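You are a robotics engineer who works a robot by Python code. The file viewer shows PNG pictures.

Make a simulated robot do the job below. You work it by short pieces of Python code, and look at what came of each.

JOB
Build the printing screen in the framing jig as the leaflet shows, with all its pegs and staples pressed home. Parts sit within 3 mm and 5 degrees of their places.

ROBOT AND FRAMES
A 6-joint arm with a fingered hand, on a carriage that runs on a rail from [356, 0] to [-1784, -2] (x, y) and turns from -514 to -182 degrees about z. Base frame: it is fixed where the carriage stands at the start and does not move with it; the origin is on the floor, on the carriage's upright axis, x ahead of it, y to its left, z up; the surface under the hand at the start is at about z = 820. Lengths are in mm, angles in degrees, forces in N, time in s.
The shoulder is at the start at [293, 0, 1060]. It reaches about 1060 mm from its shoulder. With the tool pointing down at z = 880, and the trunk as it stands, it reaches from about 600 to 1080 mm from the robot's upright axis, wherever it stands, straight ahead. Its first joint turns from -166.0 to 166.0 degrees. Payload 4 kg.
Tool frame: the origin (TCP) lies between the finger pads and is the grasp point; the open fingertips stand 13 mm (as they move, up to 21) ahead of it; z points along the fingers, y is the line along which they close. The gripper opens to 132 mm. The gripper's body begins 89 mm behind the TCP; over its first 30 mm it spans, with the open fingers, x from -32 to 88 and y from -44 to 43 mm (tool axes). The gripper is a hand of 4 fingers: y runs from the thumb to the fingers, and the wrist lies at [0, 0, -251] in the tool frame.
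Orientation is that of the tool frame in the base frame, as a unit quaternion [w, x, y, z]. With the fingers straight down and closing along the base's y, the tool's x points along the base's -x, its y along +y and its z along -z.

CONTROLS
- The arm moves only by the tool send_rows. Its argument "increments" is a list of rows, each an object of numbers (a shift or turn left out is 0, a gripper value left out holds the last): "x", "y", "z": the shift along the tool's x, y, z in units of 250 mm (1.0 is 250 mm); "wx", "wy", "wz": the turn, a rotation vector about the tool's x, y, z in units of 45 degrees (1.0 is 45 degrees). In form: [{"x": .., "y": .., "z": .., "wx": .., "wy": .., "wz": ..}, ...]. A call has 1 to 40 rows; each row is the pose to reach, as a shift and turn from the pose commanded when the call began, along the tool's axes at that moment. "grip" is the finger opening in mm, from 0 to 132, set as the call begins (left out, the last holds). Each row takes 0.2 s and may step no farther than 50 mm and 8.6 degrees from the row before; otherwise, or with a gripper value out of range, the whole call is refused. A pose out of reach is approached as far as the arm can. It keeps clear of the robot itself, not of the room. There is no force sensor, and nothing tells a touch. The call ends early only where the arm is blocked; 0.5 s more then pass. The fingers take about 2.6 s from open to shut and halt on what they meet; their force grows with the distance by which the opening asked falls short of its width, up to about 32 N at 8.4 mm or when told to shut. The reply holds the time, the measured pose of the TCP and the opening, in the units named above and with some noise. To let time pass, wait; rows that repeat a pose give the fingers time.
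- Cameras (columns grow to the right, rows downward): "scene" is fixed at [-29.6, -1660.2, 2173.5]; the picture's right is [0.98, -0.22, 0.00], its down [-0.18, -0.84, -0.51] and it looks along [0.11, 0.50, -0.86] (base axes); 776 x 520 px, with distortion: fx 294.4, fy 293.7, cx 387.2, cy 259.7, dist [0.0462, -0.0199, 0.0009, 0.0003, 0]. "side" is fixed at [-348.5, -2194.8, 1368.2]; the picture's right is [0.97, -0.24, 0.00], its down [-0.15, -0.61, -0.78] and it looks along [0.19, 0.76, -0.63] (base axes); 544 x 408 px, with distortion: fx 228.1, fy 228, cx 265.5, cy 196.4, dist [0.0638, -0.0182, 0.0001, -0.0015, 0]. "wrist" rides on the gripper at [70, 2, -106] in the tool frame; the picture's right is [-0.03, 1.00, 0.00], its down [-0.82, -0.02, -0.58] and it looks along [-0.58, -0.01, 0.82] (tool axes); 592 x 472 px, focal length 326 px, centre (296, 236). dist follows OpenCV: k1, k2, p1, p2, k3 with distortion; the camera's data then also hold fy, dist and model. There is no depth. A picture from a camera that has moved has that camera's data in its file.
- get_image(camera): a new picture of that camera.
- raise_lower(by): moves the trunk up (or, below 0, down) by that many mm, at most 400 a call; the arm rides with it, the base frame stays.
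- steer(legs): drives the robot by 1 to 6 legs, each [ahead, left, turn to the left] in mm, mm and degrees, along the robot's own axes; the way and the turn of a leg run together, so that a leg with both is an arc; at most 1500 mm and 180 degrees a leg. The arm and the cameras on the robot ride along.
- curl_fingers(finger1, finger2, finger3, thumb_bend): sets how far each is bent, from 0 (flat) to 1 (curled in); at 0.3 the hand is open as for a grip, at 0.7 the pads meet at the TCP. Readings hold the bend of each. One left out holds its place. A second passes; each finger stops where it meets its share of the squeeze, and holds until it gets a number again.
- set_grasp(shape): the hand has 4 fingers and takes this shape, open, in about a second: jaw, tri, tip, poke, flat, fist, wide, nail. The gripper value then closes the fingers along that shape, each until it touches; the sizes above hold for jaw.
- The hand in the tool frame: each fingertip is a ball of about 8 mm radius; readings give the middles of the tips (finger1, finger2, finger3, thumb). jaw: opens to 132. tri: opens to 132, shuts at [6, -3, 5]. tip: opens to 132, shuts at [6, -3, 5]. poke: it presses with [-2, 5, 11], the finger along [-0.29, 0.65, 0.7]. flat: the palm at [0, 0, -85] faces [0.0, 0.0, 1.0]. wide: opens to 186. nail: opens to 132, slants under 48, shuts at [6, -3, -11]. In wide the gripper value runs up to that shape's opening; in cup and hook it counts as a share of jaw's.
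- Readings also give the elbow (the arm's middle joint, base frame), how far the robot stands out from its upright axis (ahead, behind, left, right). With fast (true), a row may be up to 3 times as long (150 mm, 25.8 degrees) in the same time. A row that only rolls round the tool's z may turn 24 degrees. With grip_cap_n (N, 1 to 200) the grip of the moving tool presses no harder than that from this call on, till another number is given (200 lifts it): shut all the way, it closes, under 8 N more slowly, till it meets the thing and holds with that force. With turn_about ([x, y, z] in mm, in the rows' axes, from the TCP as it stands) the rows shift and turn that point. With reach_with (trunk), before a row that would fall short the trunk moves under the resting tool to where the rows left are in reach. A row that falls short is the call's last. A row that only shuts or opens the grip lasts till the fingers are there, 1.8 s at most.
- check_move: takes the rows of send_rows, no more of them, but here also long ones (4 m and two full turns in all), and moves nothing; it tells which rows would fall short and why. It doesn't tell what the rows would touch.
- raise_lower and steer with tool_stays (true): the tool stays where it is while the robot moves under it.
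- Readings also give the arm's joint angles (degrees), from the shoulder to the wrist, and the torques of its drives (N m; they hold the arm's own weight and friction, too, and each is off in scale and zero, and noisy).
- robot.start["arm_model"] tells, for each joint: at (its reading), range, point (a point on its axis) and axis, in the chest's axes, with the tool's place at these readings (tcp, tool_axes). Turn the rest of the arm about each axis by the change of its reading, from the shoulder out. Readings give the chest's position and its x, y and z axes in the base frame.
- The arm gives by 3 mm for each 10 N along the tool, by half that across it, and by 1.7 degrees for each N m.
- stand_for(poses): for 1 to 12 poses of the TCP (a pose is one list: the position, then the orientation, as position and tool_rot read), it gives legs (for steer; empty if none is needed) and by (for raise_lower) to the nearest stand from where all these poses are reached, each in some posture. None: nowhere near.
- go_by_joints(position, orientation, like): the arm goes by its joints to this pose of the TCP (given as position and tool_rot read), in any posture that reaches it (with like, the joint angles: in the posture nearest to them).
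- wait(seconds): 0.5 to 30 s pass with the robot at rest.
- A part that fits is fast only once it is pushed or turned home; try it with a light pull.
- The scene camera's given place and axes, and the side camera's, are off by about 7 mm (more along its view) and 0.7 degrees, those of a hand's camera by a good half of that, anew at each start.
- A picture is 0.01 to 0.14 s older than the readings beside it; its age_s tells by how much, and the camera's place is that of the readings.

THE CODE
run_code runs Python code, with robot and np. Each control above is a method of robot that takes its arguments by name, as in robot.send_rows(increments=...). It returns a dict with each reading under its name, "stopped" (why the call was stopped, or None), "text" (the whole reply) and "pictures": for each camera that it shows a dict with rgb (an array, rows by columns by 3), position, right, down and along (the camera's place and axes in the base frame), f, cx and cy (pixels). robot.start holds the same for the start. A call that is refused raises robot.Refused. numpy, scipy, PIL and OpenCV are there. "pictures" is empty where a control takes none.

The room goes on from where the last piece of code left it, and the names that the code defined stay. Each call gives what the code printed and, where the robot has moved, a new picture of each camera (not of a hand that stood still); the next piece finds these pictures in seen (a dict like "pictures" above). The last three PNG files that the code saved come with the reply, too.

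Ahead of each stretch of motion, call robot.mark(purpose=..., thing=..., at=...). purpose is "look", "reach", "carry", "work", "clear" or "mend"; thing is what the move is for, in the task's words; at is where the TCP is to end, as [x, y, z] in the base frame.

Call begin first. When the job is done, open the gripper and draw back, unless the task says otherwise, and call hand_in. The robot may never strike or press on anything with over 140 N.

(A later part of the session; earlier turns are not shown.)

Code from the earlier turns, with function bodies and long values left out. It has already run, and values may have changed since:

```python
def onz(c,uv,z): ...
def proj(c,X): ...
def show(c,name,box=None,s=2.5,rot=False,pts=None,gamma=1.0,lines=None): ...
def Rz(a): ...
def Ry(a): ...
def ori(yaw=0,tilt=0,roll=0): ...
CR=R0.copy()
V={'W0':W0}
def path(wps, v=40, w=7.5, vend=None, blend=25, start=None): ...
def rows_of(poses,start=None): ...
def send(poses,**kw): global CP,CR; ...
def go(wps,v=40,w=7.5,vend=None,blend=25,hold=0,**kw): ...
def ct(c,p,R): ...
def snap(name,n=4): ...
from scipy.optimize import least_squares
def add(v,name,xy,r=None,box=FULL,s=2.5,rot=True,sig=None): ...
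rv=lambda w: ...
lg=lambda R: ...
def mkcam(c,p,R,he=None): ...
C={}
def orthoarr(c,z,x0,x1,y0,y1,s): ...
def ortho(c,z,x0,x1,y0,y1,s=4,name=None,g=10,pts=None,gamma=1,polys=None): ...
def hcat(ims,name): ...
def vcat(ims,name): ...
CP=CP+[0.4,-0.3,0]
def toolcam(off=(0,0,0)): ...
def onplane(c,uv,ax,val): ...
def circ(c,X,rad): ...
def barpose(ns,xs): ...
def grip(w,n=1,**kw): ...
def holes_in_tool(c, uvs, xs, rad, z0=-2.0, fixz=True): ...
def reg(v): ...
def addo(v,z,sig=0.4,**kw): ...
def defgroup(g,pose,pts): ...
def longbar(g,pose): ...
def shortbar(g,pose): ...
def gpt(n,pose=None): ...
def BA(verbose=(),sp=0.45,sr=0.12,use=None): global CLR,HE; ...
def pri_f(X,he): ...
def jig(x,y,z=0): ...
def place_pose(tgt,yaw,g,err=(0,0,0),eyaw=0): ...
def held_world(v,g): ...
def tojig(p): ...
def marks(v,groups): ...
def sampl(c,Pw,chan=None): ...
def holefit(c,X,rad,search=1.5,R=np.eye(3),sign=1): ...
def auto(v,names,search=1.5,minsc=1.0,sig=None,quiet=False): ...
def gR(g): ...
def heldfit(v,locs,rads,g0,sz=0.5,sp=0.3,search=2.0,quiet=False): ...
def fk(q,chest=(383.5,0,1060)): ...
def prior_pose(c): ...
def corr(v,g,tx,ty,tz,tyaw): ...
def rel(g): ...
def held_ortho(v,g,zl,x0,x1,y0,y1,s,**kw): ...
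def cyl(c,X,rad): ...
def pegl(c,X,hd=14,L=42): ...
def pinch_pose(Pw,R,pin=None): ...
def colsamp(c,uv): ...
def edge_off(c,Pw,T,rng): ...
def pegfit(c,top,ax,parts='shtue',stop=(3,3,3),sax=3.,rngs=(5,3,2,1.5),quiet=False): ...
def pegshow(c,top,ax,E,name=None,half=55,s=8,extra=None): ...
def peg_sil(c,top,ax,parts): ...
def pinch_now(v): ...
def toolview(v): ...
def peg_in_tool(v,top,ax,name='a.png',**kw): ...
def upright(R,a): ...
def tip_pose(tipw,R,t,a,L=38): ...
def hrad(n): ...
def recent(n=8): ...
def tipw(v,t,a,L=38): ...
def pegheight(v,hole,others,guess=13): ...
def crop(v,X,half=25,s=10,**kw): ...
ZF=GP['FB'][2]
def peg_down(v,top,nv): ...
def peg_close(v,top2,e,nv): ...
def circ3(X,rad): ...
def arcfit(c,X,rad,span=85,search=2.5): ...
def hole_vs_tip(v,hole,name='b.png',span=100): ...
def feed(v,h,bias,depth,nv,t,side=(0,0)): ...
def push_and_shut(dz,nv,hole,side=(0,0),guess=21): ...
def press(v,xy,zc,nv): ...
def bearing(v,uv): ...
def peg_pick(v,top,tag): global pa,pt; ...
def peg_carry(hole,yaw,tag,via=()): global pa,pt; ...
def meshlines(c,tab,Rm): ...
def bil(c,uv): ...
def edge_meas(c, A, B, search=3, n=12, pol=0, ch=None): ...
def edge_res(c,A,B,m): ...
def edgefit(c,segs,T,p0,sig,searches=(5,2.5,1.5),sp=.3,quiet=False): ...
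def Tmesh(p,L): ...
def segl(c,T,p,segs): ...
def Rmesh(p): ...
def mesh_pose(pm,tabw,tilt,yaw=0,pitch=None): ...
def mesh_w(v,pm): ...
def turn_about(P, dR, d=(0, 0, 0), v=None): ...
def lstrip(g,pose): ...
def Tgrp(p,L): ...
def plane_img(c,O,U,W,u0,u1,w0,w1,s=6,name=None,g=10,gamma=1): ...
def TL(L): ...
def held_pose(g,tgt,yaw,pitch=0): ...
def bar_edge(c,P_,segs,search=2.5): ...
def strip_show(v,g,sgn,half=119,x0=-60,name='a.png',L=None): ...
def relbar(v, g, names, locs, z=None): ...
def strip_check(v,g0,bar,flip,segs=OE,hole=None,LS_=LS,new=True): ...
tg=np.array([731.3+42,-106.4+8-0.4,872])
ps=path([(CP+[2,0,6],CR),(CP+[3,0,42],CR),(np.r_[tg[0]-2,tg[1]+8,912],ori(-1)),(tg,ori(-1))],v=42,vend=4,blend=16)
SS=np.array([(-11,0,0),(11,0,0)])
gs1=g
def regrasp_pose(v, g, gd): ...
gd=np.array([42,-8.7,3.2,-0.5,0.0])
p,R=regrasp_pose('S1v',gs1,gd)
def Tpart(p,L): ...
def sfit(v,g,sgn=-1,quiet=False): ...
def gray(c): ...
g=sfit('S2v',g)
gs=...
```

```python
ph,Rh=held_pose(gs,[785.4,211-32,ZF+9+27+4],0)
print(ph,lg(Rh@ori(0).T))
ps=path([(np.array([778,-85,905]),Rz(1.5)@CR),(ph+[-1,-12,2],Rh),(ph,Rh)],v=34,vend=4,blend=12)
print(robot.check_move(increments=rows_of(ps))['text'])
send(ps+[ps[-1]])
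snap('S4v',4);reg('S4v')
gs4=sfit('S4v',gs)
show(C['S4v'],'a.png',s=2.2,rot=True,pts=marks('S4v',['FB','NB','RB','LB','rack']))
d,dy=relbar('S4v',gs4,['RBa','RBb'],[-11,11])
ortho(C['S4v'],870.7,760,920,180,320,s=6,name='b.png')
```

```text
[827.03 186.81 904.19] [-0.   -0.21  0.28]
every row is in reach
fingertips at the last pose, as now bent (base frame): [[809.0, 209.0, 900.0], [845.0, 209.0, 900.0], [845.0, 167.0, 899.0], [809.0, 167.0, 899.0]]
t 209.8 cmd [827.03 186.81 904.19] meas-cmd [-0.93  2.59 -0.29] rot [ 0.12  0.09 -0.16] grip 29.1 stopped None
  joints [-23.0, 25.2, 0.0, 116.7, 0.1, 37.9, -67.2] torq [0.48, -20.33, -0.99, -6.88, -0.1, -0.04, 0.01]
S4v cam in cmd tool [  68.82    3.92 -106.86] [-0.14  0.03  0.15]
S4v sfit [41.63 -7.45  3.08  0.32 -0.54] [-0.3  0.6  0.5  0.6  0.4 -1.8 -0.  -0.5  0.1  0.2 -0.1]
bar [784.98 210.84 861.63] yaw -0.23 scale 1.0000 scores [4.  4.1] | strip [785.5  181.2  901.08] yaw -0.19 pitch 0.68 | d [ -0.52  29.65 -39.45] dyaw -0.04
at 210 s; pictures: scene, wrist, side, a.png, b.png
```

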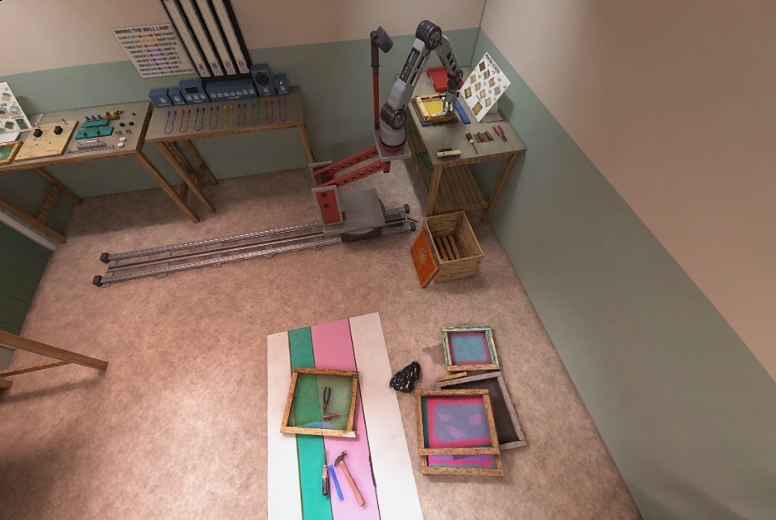

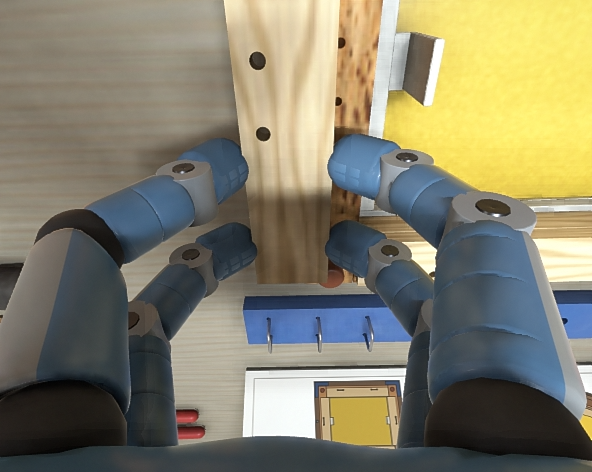

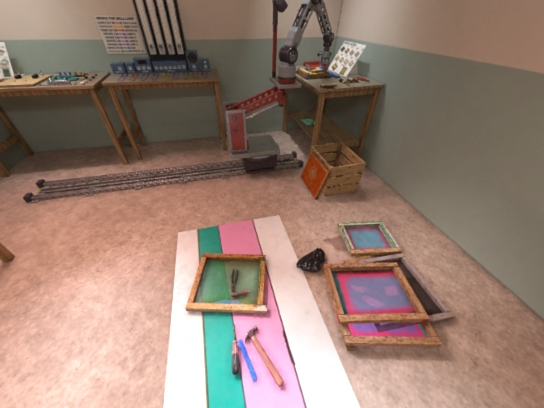

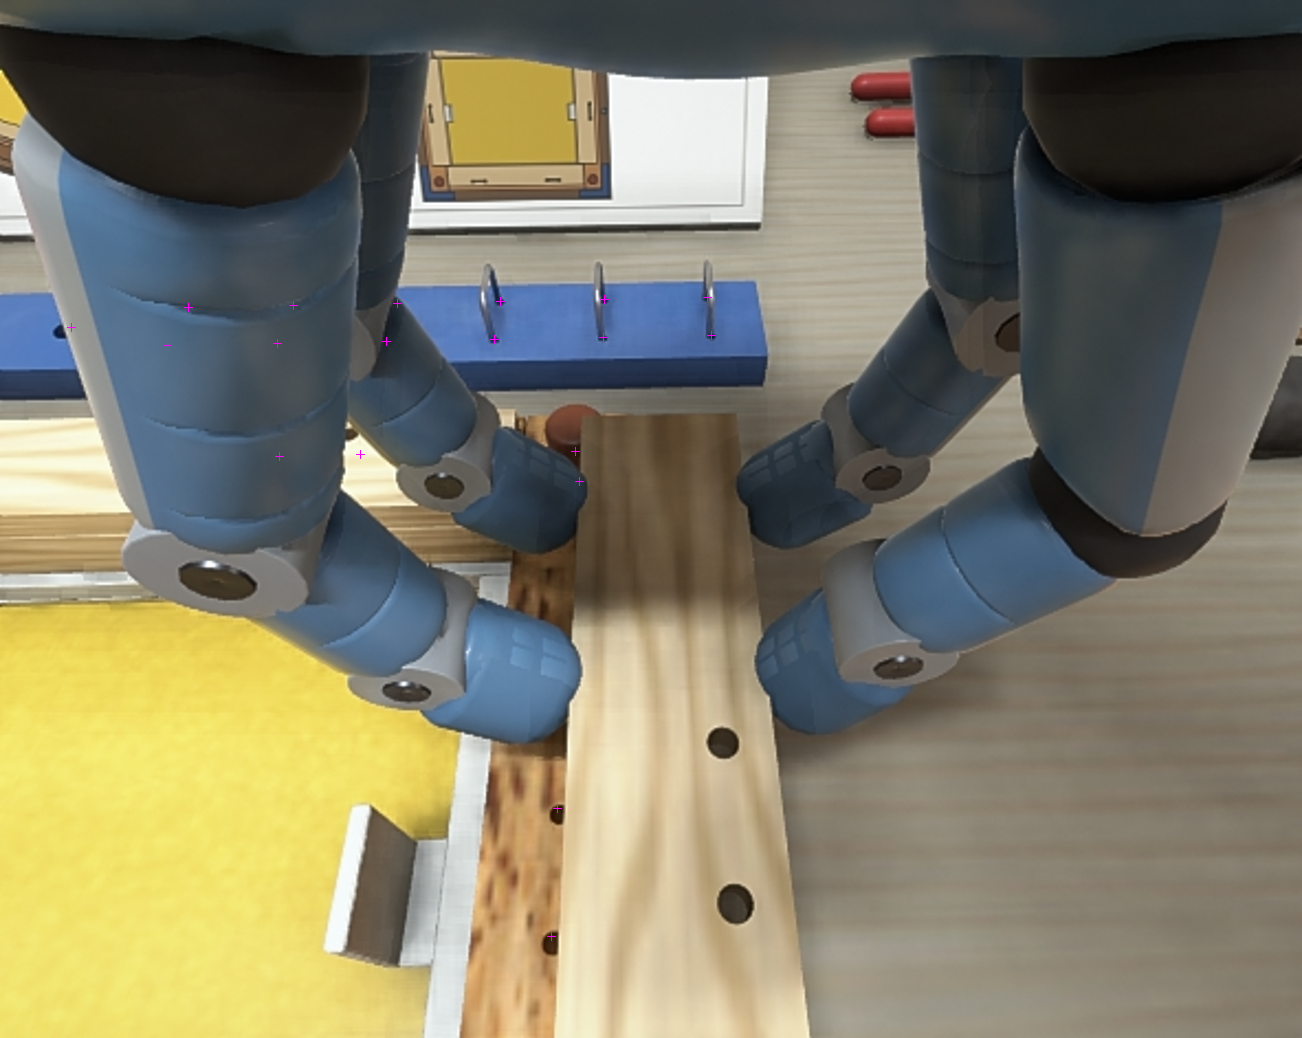

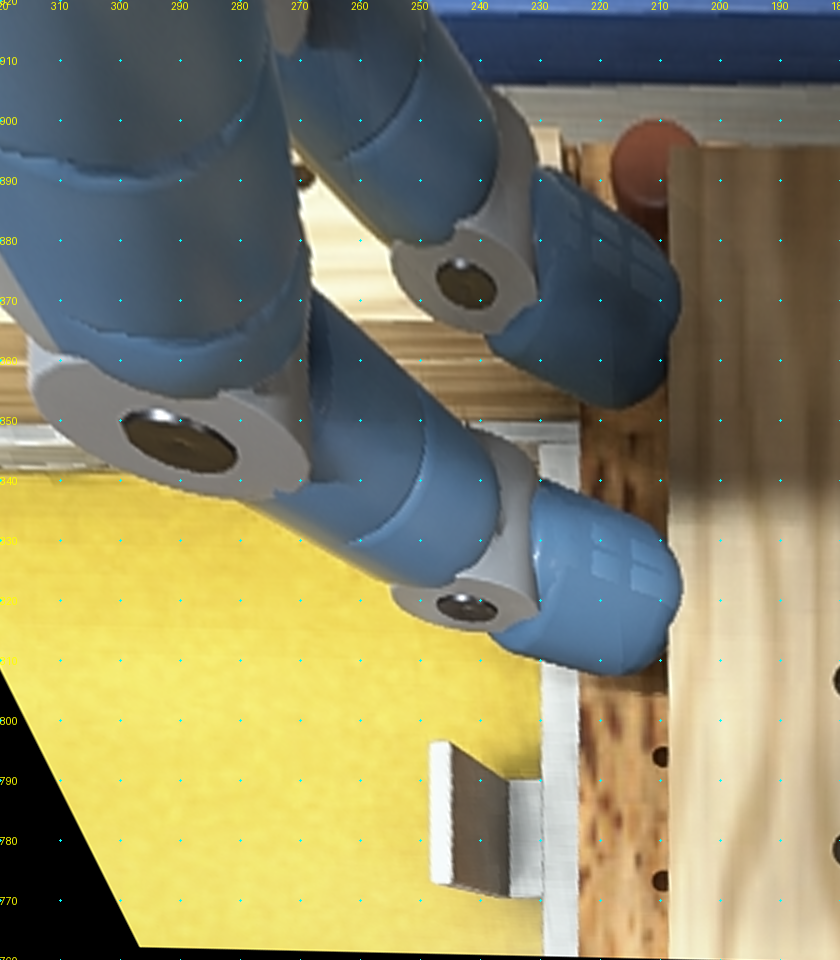

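```python
hw=held_world('S4v',gs4)[0]
p1,R1=turn_about(hw,Ry(0.5),(-0.4,31.8,-1.0),'S4v')
r=go([(p1,R1)],v=12,vend=3,hold=1)
snap('S5v',4);reg('S5v')
gs5=sfit('S5v',gs4); print(held_world('S5v',gs5))
c=C['S5v']
def tabfit(c,cen,z,sg=1):
    out=[]
    for A,B in [((cen[0]-12,cen[1]-1.2,z),(cen[0]-12,cen[1]+1.2,z)),((cen[0]+12,cen[1]-1.2,z),(cen[0]+12,cen[1]+1.2,z)),((cen[0]-8,cen[1]+2*sg,z),(cen[0]+8,cen[1]+2*sg,z))]:
        m=edge_meas(c,A,B,search=4); out.append(onz(c,m[0],z))
    return np.array([(out[0][0]+out[1][0])/2,out[2][1]-2*sg,out[1][0]-out[0][0]])
print('tab S4',tabfit(C['S4v'],(784.5,246.5),872),'S5',tabfit(c,(784.5,246.5),872))
show(c,'a.png',s=2.2,rot=True,pts=marks('S5v',['FB','NB','RB','LB','rack']))
ortho(c,870.7,760,920,180,320,s=6,name='b.png')
```

```text
t 211.3 cmd [826.66 218.61 902.83] meas-cmd [-0.56  2.49  0.77] rot [ 0.34 -0.06 -0.28] grip 29.0 stopped None
  joints [-26.3, 26.7, 0.0, 114.3, 0.6, 39.2, -64.3] torq [0.56, -21.3, -1.23, -6.79, -0.1, -0.01, 0.0]
S5v cam in cmd tool [  70.69    3.43 -106.91] [-0.32  0.01  0.12]
S5v sfit [41.55 -7.39  3.38  0.22 -2.4 ] [ 0.7 -0.6 -1.2  1.3 -1.6  1.4  2.3  0.  -0.5 -0.1  1.4]
(array([784.37, 212.96, 900.03]), np.float64(-0.1319438668639301), np.float64(2.094826049880345))
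tab S4 [784.32 245.84  23.41] S5 [784.64 246.51  23.82]
at 211 s; pictures: scene, wrist, side, a.png, b.png
```

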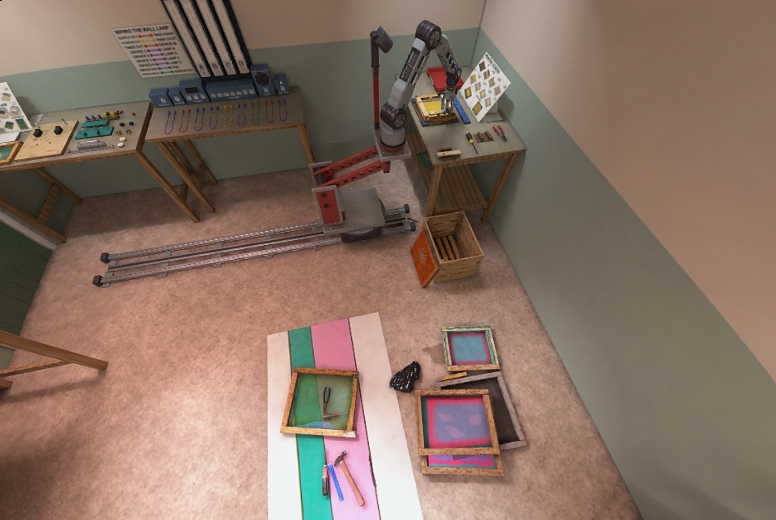

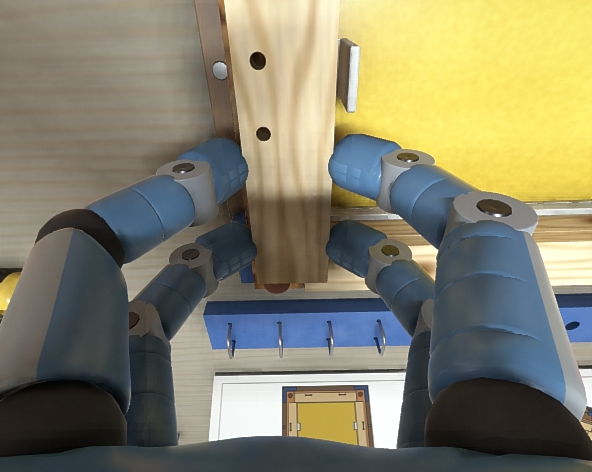

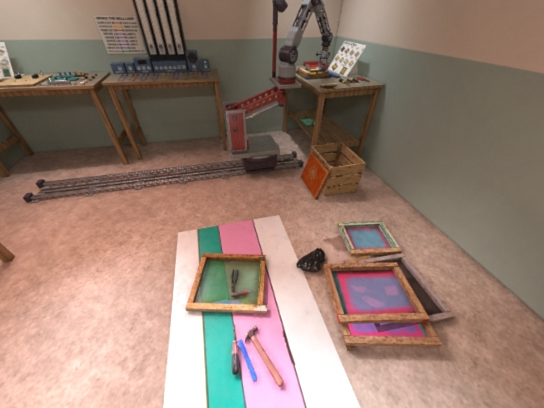

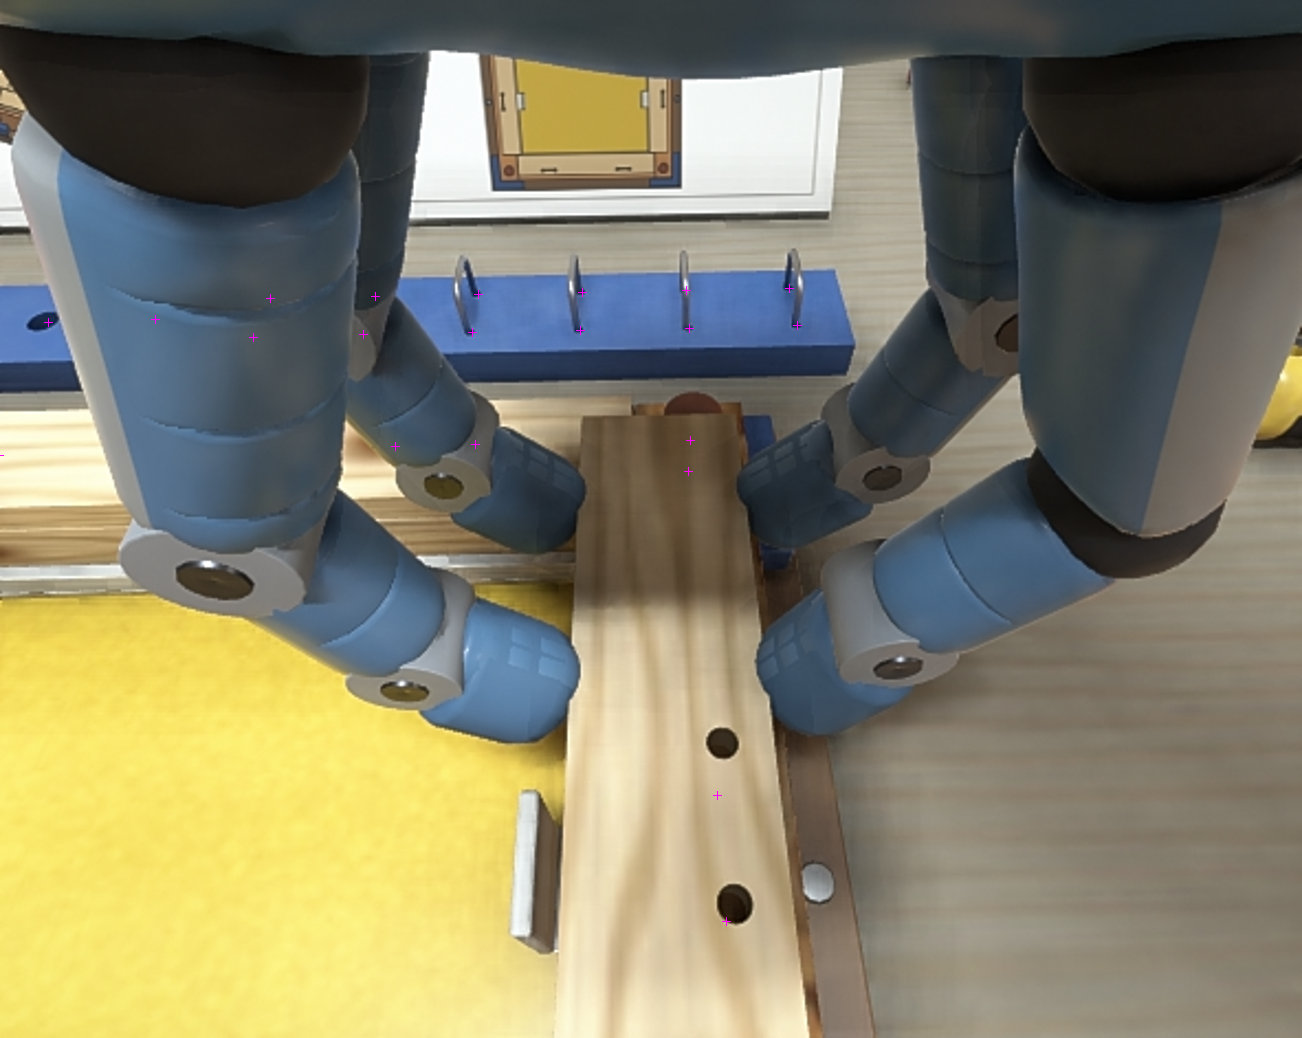

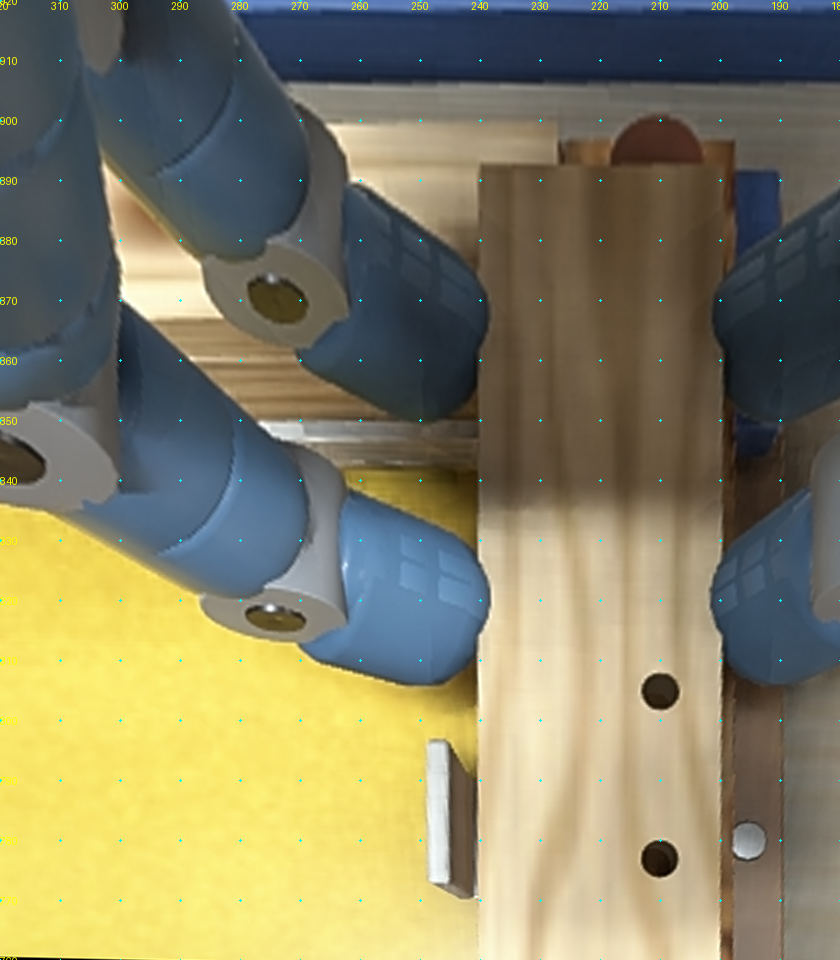

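```python
p0=CP.copy(); Rn=Ry(-0.3)@CR
r=go([(p0+[0.8,0,-1.5],Rn),(p0+[0.8,-0.3,-20],Rn),(p0+[0.8,-1.3,-27.6],Rn)],v=6,vend=2,blend=1.5,hold=1)
snap('S6v',4);reg('S6v')
SE_=[((-22,-15,0),(-5,-15,0)),((-5,-15,0),(12,-15,0)),((75,-15,0),(88,-15,0)),((95,-15,0),(118,-15,0))]
g0=np.r_[41.6,-7.45,2.5,0.25,0]
gs6=strip_check('S6v',g0,'RB',0,segs=SE_,hole='RBa',LS_=SS,new=False)
print(sfit('S6v',g0), tabfit(C['S6v'],(784.5,246.5),872))
```

```text
t 212.8 cmd [827.46 217.31 875.23] meas-cmd [0.64 0.49 1.07] rot [ 0.34  0.12 -0.28] grip 29.5 stopped None
  joints [-26.1, 29.4, 0.0, 115.0, 0.6, 35.7, -64.4] torq [0.32, -20.67, -1.38, -6.02, -0.21, -0.06, 0.04]
S6v cam in cmd tool [  69.02    3.42 -107.38] [-0.31  0.22  0.21]
S6v held xyz,yaw,pitch [41.61 -7.42  2.88  0.39  0.03] res [-0.   -0.02  0.    0.03] score [5.46 5.14]
strip [786.2  211.   873.44] yaw -0.36 pitch -0.23 bar [786.08 210.89 861.63   0.03]
[-13.81 -15.86   0.  ] 19
[  3.25 -15.97   0.  ] 6
[ 81.59 -16.48   0.  ] 9
[106.29 -16.28   0.  ] 13
strip hole [775.2  211.07 873.48]
S6v sfit [41.59 -7.42  3.04  0.21 -0.65] [-0.1  0.7  0.7 -0.5  0.7 -1.  -0.1 -0.6 -0.2  0.2  0.3]
[41.59 -7.42  3.04  0.21 -0.65] [785.04 245.27  23.49]
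at 213 s; pictures: scene, wrist, side, a.png, b.png
```

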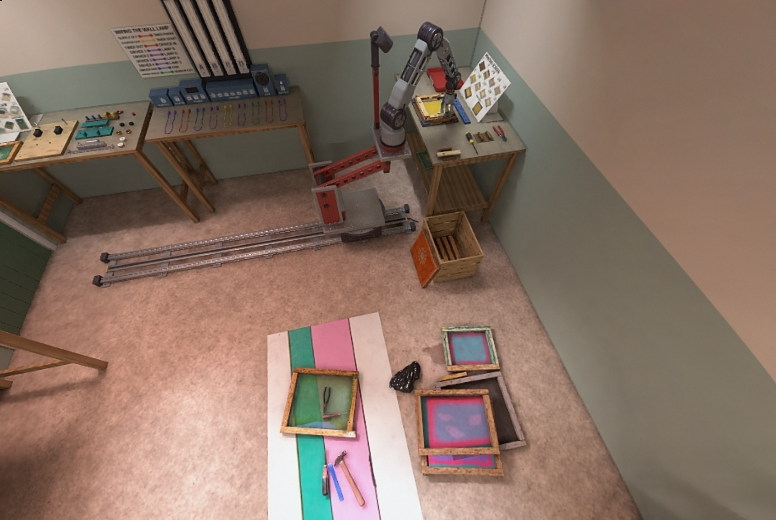

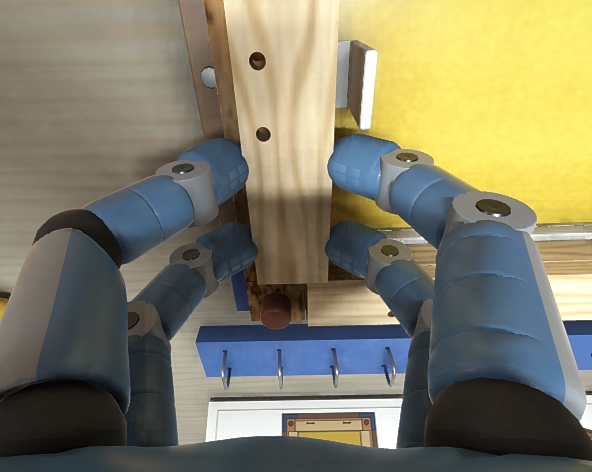

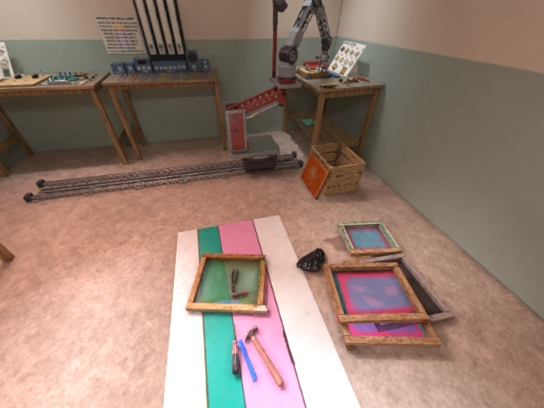

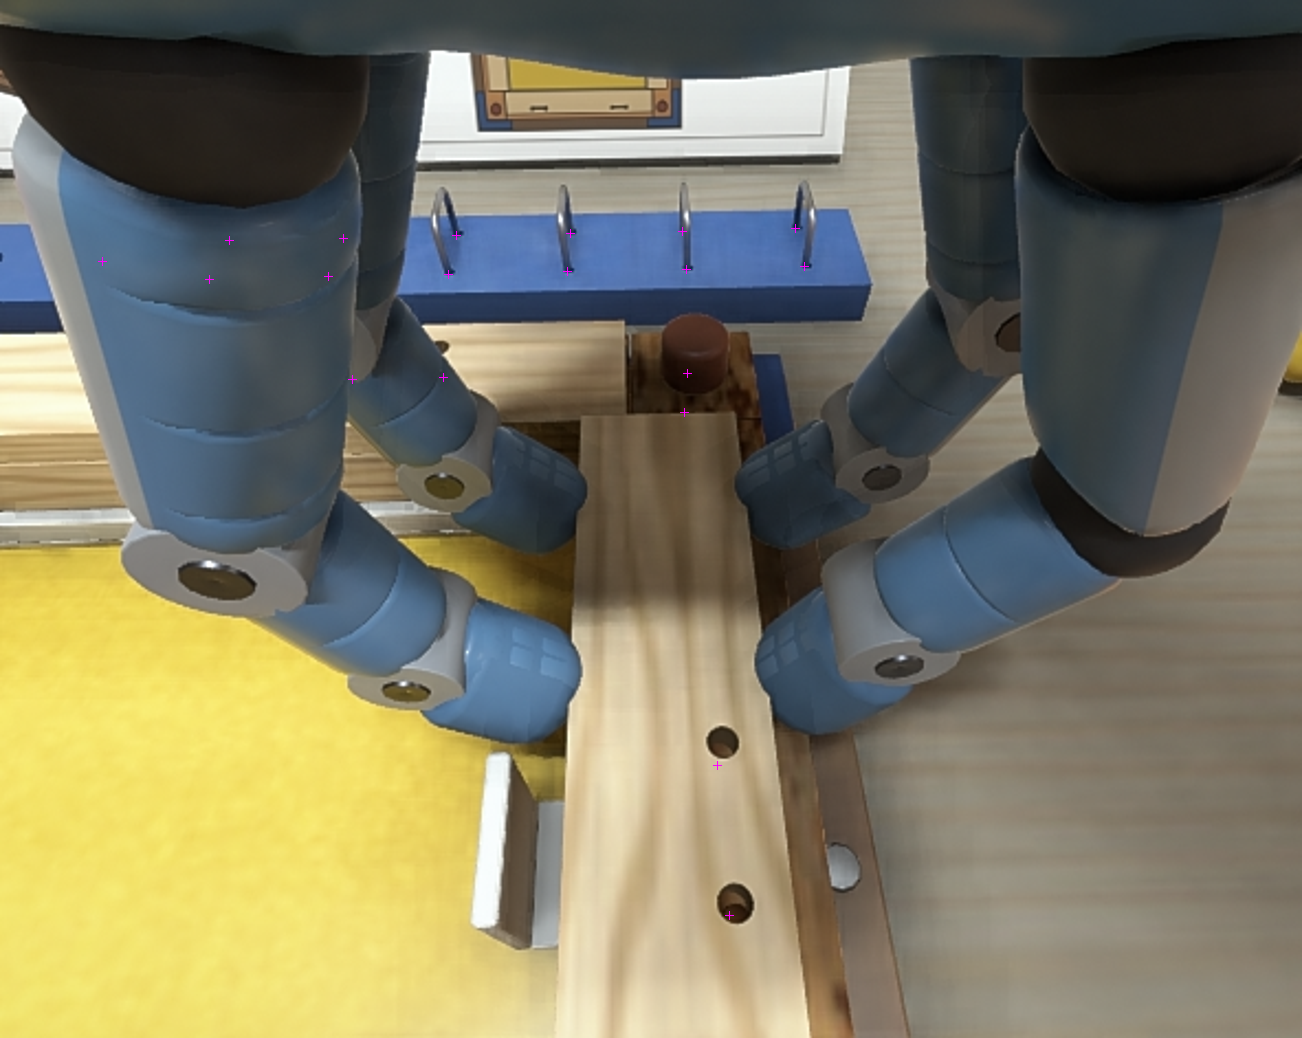

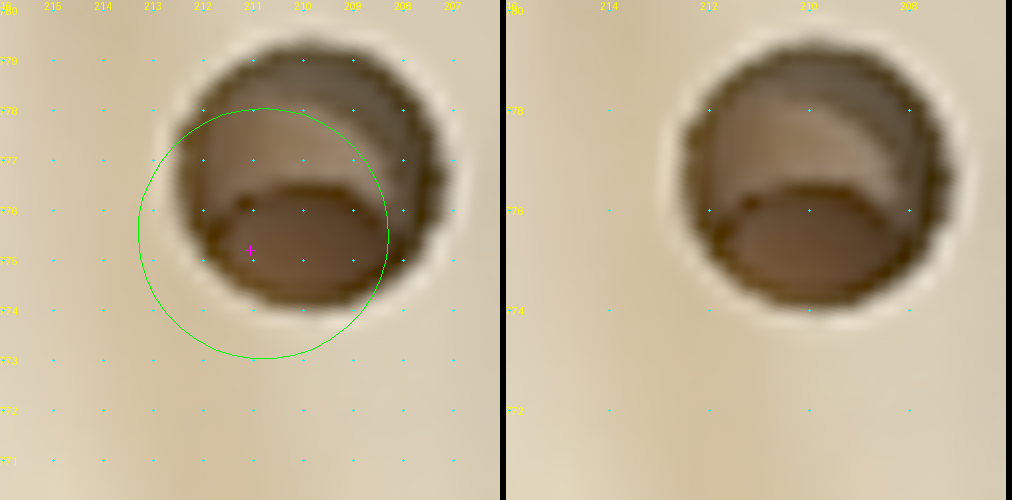

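```python
hw=held_world('S6v',gs6)[0]
p1,R1=turn_about(hw,Rz(-0.25),(-0.5,-0.75,-0.9),'S6v')
r=go([(p1,R1)],v=1.5,w=.6,vend=1.5,hold=0)
robot.mark(purpose='clear',thing='short strip',at=[827,217,915])
grip(38.5,3)
gs7=strip_check('S7v',g0+[0,0,1.2,-.6,0],'RB',0,segs=SE_,hole='RBa',LS_=SS)
print(sfit('S7v',gs7), tabfit(C['S7v'],(784.5,246.5),872))
```

```text
t 213.5 cmd [826.99 216.38 874.33] meas-cmd [0.31 1.32 1.17] rot [ 0.23  0.12 -0.03] grip 29.6 stopped None
  joints [-26.1, 29.3, 0.0, 115.2, 0.5, 35.5, -64.4] torq [-0.08, -20.54, -1.17, -5.27, -0.19, 0.2, 0.07]
t 215.2 cmd [826.99 216.38 874.33] meas-cmd [-0.59  2.02  0.67] rot [ 0.34  0.24 -0.03] grip 39.3 stopped None
  joints [-26.1, 29.4, 0.0, 115.3, 0.7, 35.5, -64.6] torq [0.01, -21.32, -1.19, -6.79, -0.12, 0.1, -0.01]
  tips [[18.1, 27.3, 5.1], [-18.1, 25.6, 5.4], [-19.2, -27.2, 5.2], [17.2, -27.6, 5.1]] [0.59, 0.59, 0.58, 0.58]
S7v cam in cmd tool [  69.77    4.45 -106.98] [-0.29  0.38 -0.08]
S7v held xyz,yaw,pitch [41.27 -6.71  3.53 -0.48 -0.01] res [ 0.    0.01 -0.   -0.01] score [5.39 5.3 ]
strip [784.88 211.82 871.5 ] yaw 0.57 pitch -0.32 bar [786.08 210.89 861.63   0.03]
[-13.94 -14.53   0.  ] 19
[  3.11 -14.78   0.  ] 12
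[ 81.35 -15.02   0.  ] 11
[106.05 -14.91   0.  ] 12
strip hole [773.88 211.71 871.56]
S7v sfit [41.21 -6.78  3.78 -0.53  0.07] [ 0.1  0.7  0.2 -0.4  0.6 -0.4 -0.4 -0.3  0.3 -0.3 -0.5]
[41.21 -6.78  3.78 -0.53  0.07] [784.74 246.49  23.62]
at 215 s; pictures: scene, wrist, side, a.png, b.png
```

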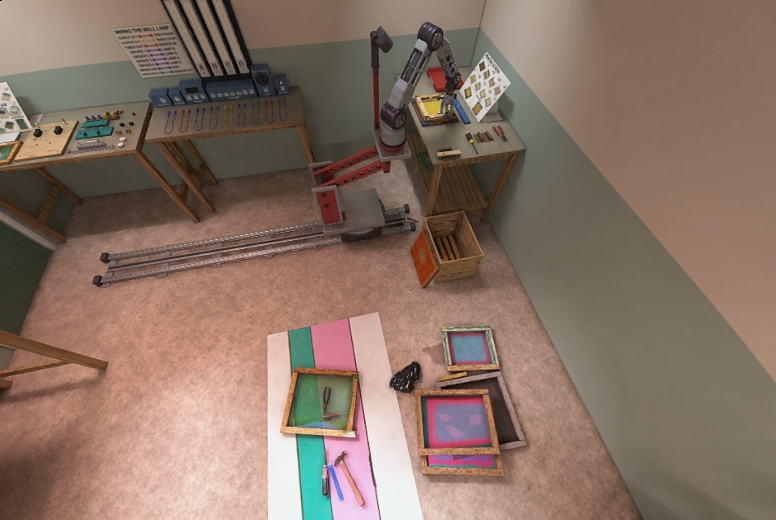

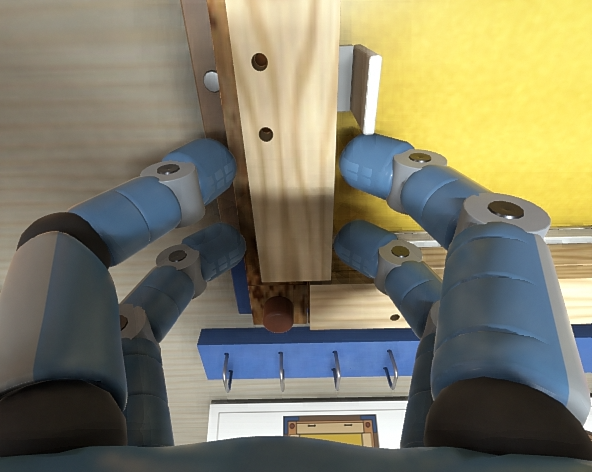

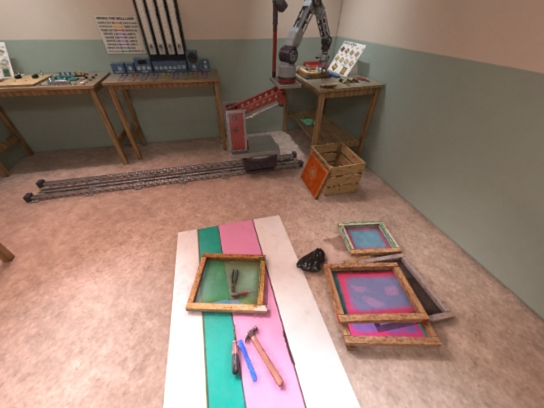

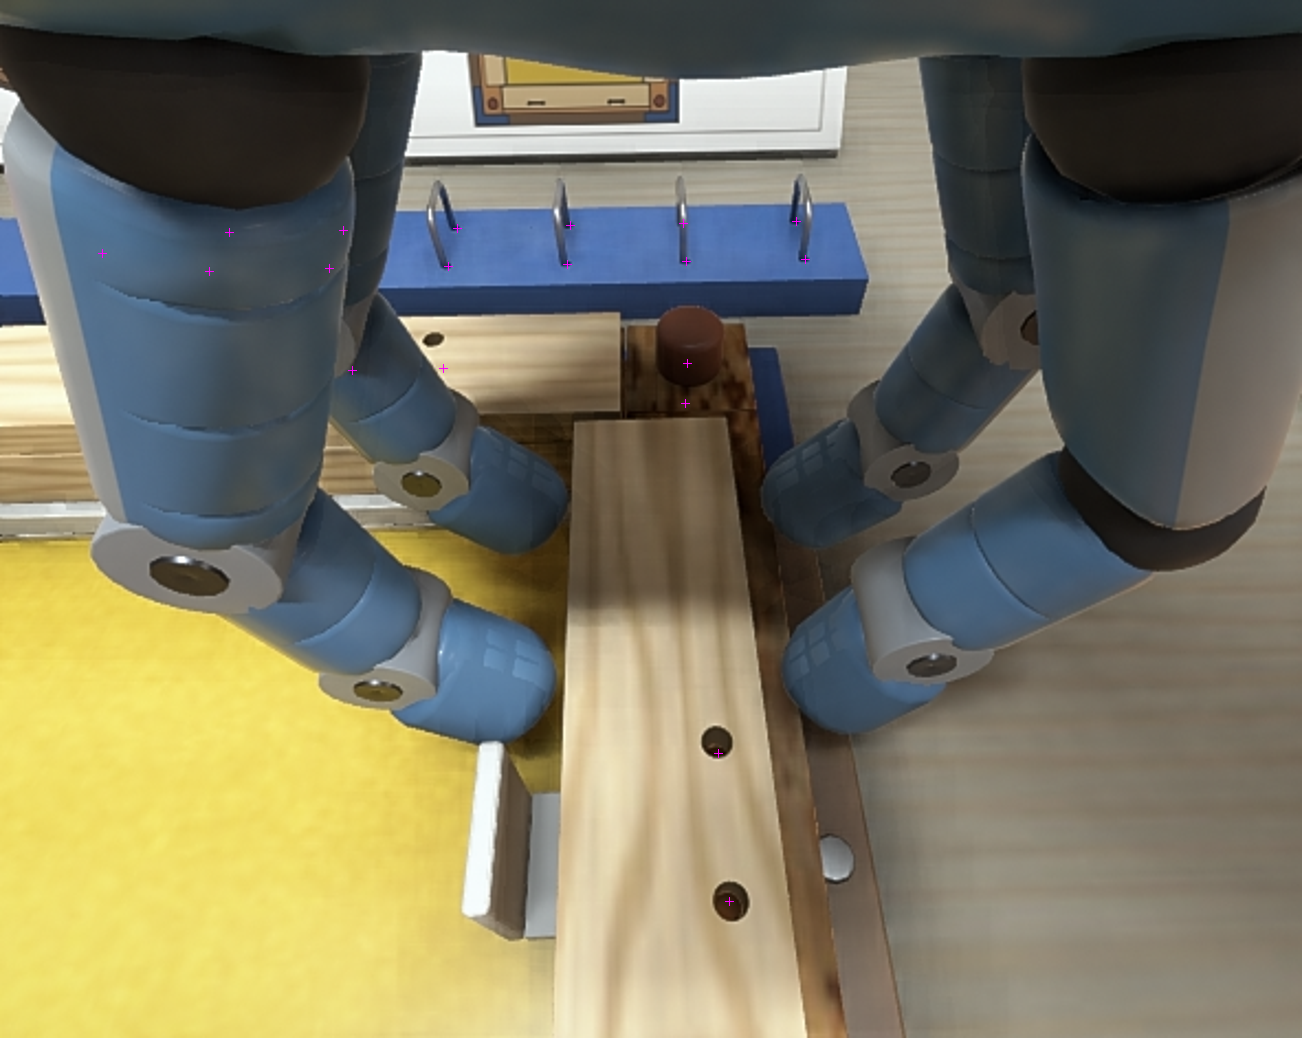

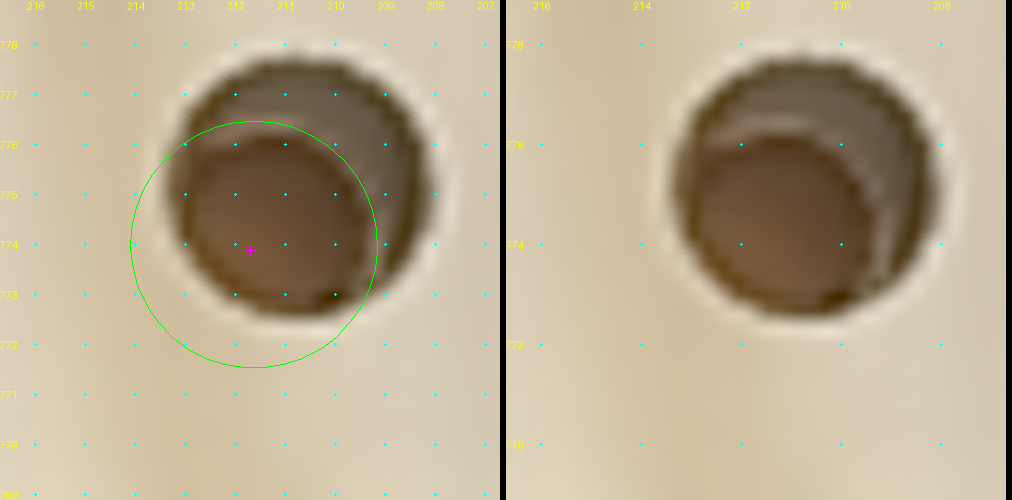

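```python
tg=np.array([731.0+42,-166.3+7.6-1.2,872])
ps=path([(CP+[0,0.8,6],CR),(CP+[0,0.8,38],CR),(np.r_[tg[0]+1,tg[1]+8,908],ori(-.2)),(tg,ori(-.2))],v=42,vend=4,blend=16)
print(robot.check_move(increments=rows_of(ps))['text'],[np.round(p[0]) for p in ps[:4]])
send(ps[:2])
robot.mark(purpose='reach',thing='short strip',at=[773,-159,855])
send(ps[2:]+[ps[-1]])
snap('T1',4);reg('T1')
g=heldfit('T1',SS,[2.45]*2,np.r_[42,-7.6,20.0,-.3,0],sz=.7,sp=.1,search=4); gt1=sfit('T1',g)
strip_show('T1',gt1,-1,half=80,x0=-25,L=SS); print(held_world('T1',gt1))
```

```text
every row is in reach
fingertips at the last pose, as now bent (base frame): [[754.0, -132.0, 866.0], [790.0, -133.0, 866.0], [790.0, -186.0, 866.0], [754.0, -186.0, 866.0]] [array([827., 217., 890.]), array([825., 205., 912.]), array([820., 166., 912.]), array([814., 126., 911.])]
t 216.1 cmd [825.18 204.6  911.97] meas-cmd [-0.58  1.7   0.33] rot [0.34 0.35 0.1 ] grip 39.5 stopped None
  joints [-24.9, 24.9, 0.0, 115.3, 0.7, 39.9, -65.7] torq [-0.36, -19.52, -0.86, -6.81, -0.27, 0.07, 0.07]
t 218.9 cmd [ 773.  -159.9  872. ] meas-cmd [-0.3  1.6  0.1] rot [ 0.23  0.34 -0.14] grip 39.5 stopped None
  joints [22.2, 23.3, 0.0, 127.9, 0.2, 29.2, -112.0] torq [0.41, -17.72, -1.03, -5.56, -0.31, -0.02, 0.01]
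T1 cam in cmd tool [  69.71    3.96 -107.  ] [-0.23  0.44  0.18]
T1 held xyz,yaw,pitch [42.25 -9.17 20.18  2.06  0.  ] res [ 0.   -0.03 -0.    0.03] score [5.55 4.94]
T1 sfit [42.2  -9.2  20.32  2.16  0.15] [ 0.1 -0.1  0.1  0.2  0.3 -0.6 -0.2 -0.1 -0.1 -0.1 -0. ]
(array([ 730.18, -166.92,  852.12]), np.float64(-2.5246918308120545), np.float64(-0.5456996890750533))
at 219 s; pictures: scene, wrist, side, a.png
```

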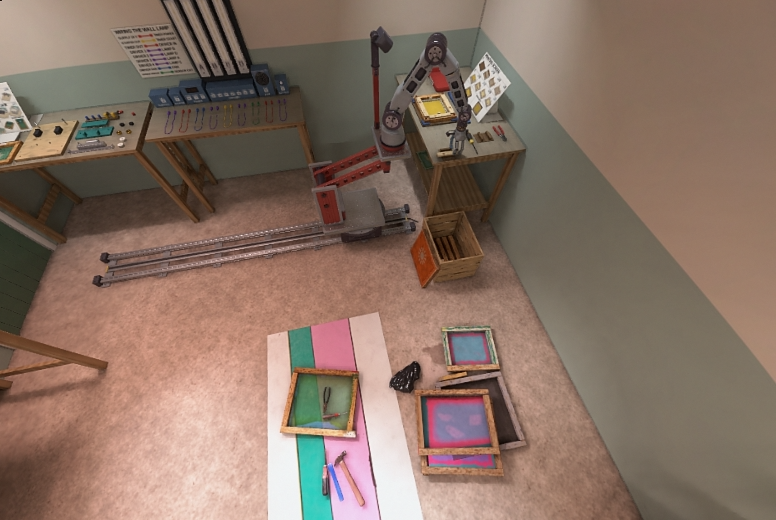

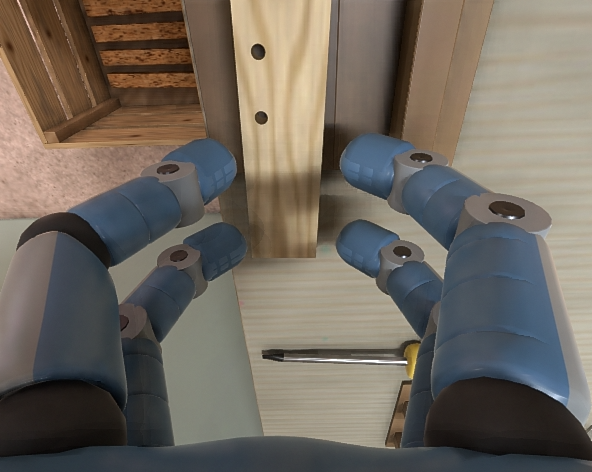

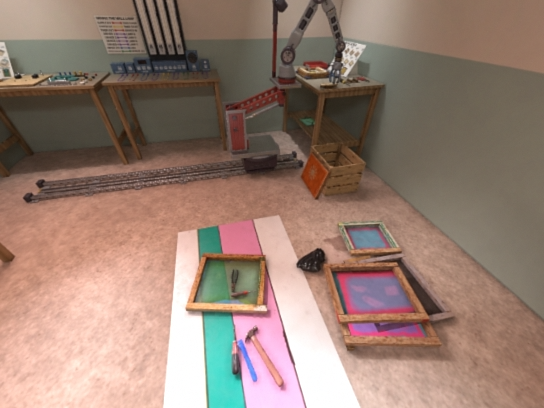

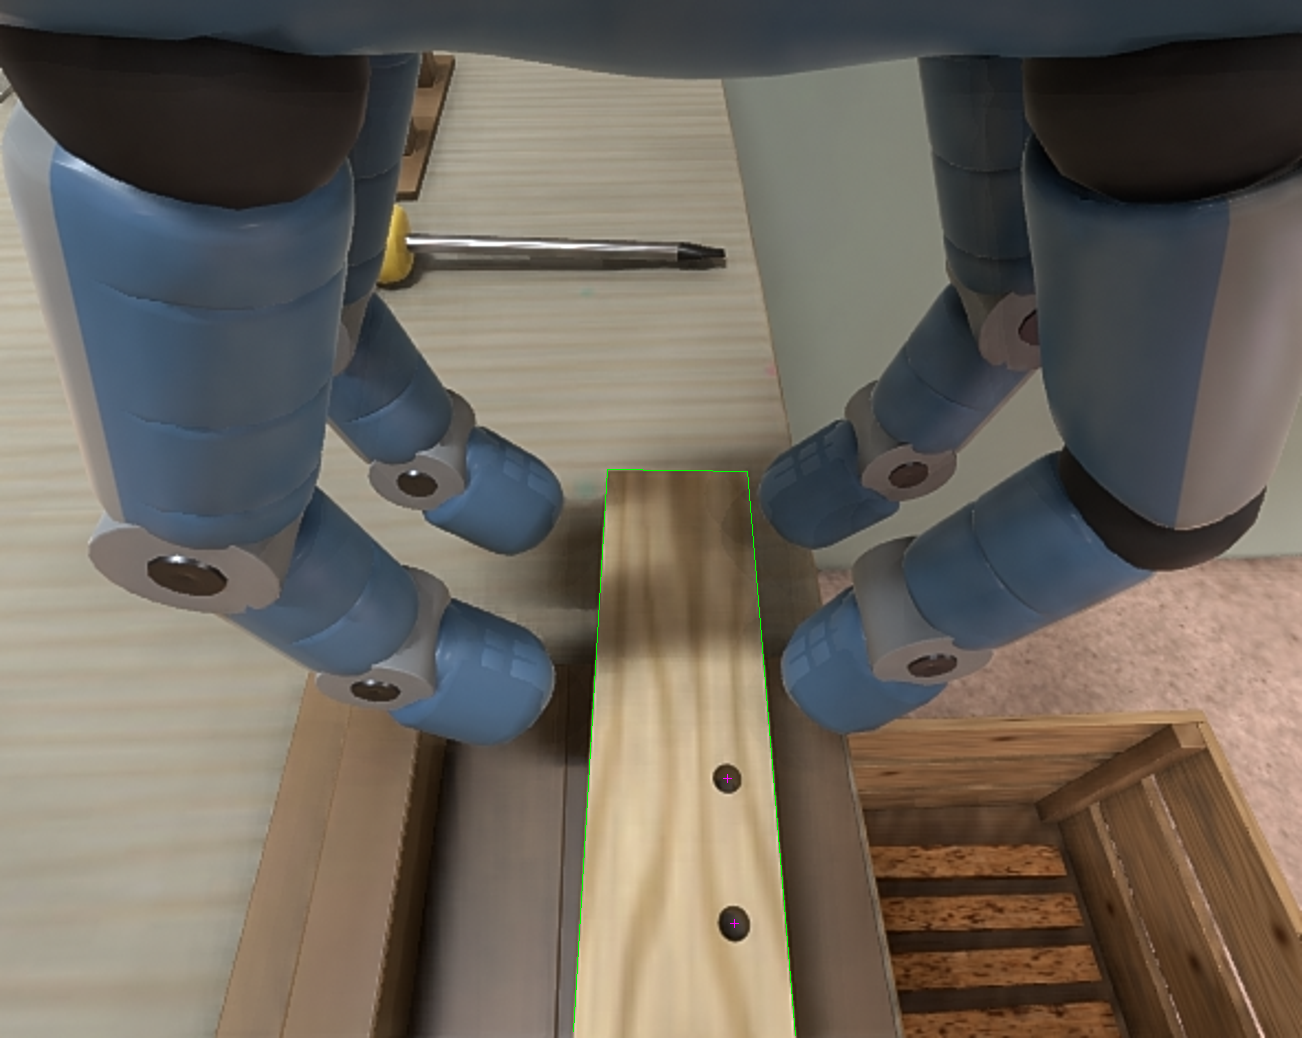

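```python
gd=np.array([42.5,-7.9,3.2,-0.3,0.0])
p,R=regrasp_pose('T1',gt1,gd); print(p,lg(R@CR.T))
r=go([(p+[0,0,14.5],R),(p,R)],v=7,w=3,vend=3,blend=1.5,hold=1)
snap('T2',3);reg('T2')
g=sfit('T2',heldfit('T2',SS,[2.45]*2,gd,sz=.7,sp=.1,search=3)); strip_show('T2',g,-1,half=80,x0=-25,L=SS)
if 1.8<g[2]<4.4 and abs(g[1]+7.8)<1.8:
    grip(27.5,3,grip_cap_n=8); grip(27.5,1,grip_cap_n=30)
    robot.mark(purpose='carry',thing='short strip',at=[743,474,874.5])
    r=go([(CP+[0,0,24],None)],v=8,vend=6,hold=0); print(r['fingertips'])
    snap('T3',3);reg('T3')
    gt=sfit('T3',heldfit('T3',SS,[2.45]*2,g,sz=.7,sp=.2,search=3)); strip_show('T3',gt,-1,half=80,x0=-25,L=SS)
```

```text
[ 773.6  -163.04  854.76] [ 0.    0.15 -2.46]
t 220.1 cmd [ 773.6  -163.04  854.76] meas-cmd [-1.1   1.94 -0.56] rot [ 0.23  0.07 -0.32] grip 39.5 stopped None
  joints [22.6, 25.6, 0.0, 128.1, 0.2, 26.7, -109.9] torq [0.38, -18.93, -1.13, -5.17, -0.17, -0.04, -0.01]
T2 cam in cmd tool [  70.64    3.87 -106.35] [-0.22  0.16  0.21]
T2 held xyz,yaw,pitch [41.72 -7.63  2.81 -0.44 -0.  ] res [ 0.    0.04 -0.   -0.05] score [5.54 4.92]
T2 sfit [41.79 -7.59  2.4  -0.39  0.1 ] [-0.   0.1  0.5 -0.5  0.3 -0.3 -0.3 -0.1 -0.1 -0.1  0. ]
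t 221.3 cmd [ 773.6  -163.04  854.76] meas-cmd [-1.1   1.94 -0.66] rot [ 0.23  0.07 -0.32] grip 31.8 stopped None
  joints [22.6, 25.6, 0.0, 128.1, 0.2, 26.6, -109.9] torq [0.24, -18.59, -1.12, -5.28, -0.16, 0.03, -0.01]
  tips [[18.7, 21.9, 4.8], [-17.6, 23.0, 4.1], [-18.4, -20.8, 4.7], [17.7, -22.3, 4.1]] [0.62, 0.62, 0.62, 0.6]
t 222.0 cmd [ 773.6  -163.04  854.76] meas-cmd [-1.1   1.94 -0.66] rot [ 0.23  0.07 -0.32] grip 31.2 stopped None
  joints [22.6, 25.6, 0.0, 128.1, 0.2, 26.7, -109.9] torq [0.01, -19.02, -1.31, -5.5, -0.15, 0.0, 0.02]
  tips [[18.2, 20.8, 4.0], [-17.7, 21.1, 3.7], [-18.4, -20.8, 4.7], [17.7, -20.9, 4.2]] [0.62, 0.62, 0.63, 0.61]
t 223.3 cmd [ 773.6  -163.04  878.76] meas-cmd [ 0.    1.64 -0.56] rot [ 0.23  0.07 -0.32] grip 30.0 stopped None
  joints [22.6, 22.7, 0.0, 127.4, 0.2, 30.3, -109.9] torq [0.08, -17.6, -1.41, -5.95, -0.26, 0.13, 0.03]
[[17.7, 21.5, 4.2], [-18.5, 21.8, 3.5], [-18.4, -20.8, 4.7], [17.3, -22.2, 5.2]]
T3 cam in cmd tool [  69.62    3.52 -106.75] [-0.23  0.19  0.25]
T3 held xyz,yaw,pitch [41.89 -8.03  2.27 -0.13  0.09] res [ 0.    0.01 -0.   -0.02] score [5.57 5.25]
T3 sfit [41.84 -8.06  2.41 -0.39 -0.55] [ 0.1  0.6  0.2 -1.2  0.3  0.2  0.2 -0.3 -0.3 -0.   0.5]
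at 223 s; pictures: scene, wrist, side, a.png
```

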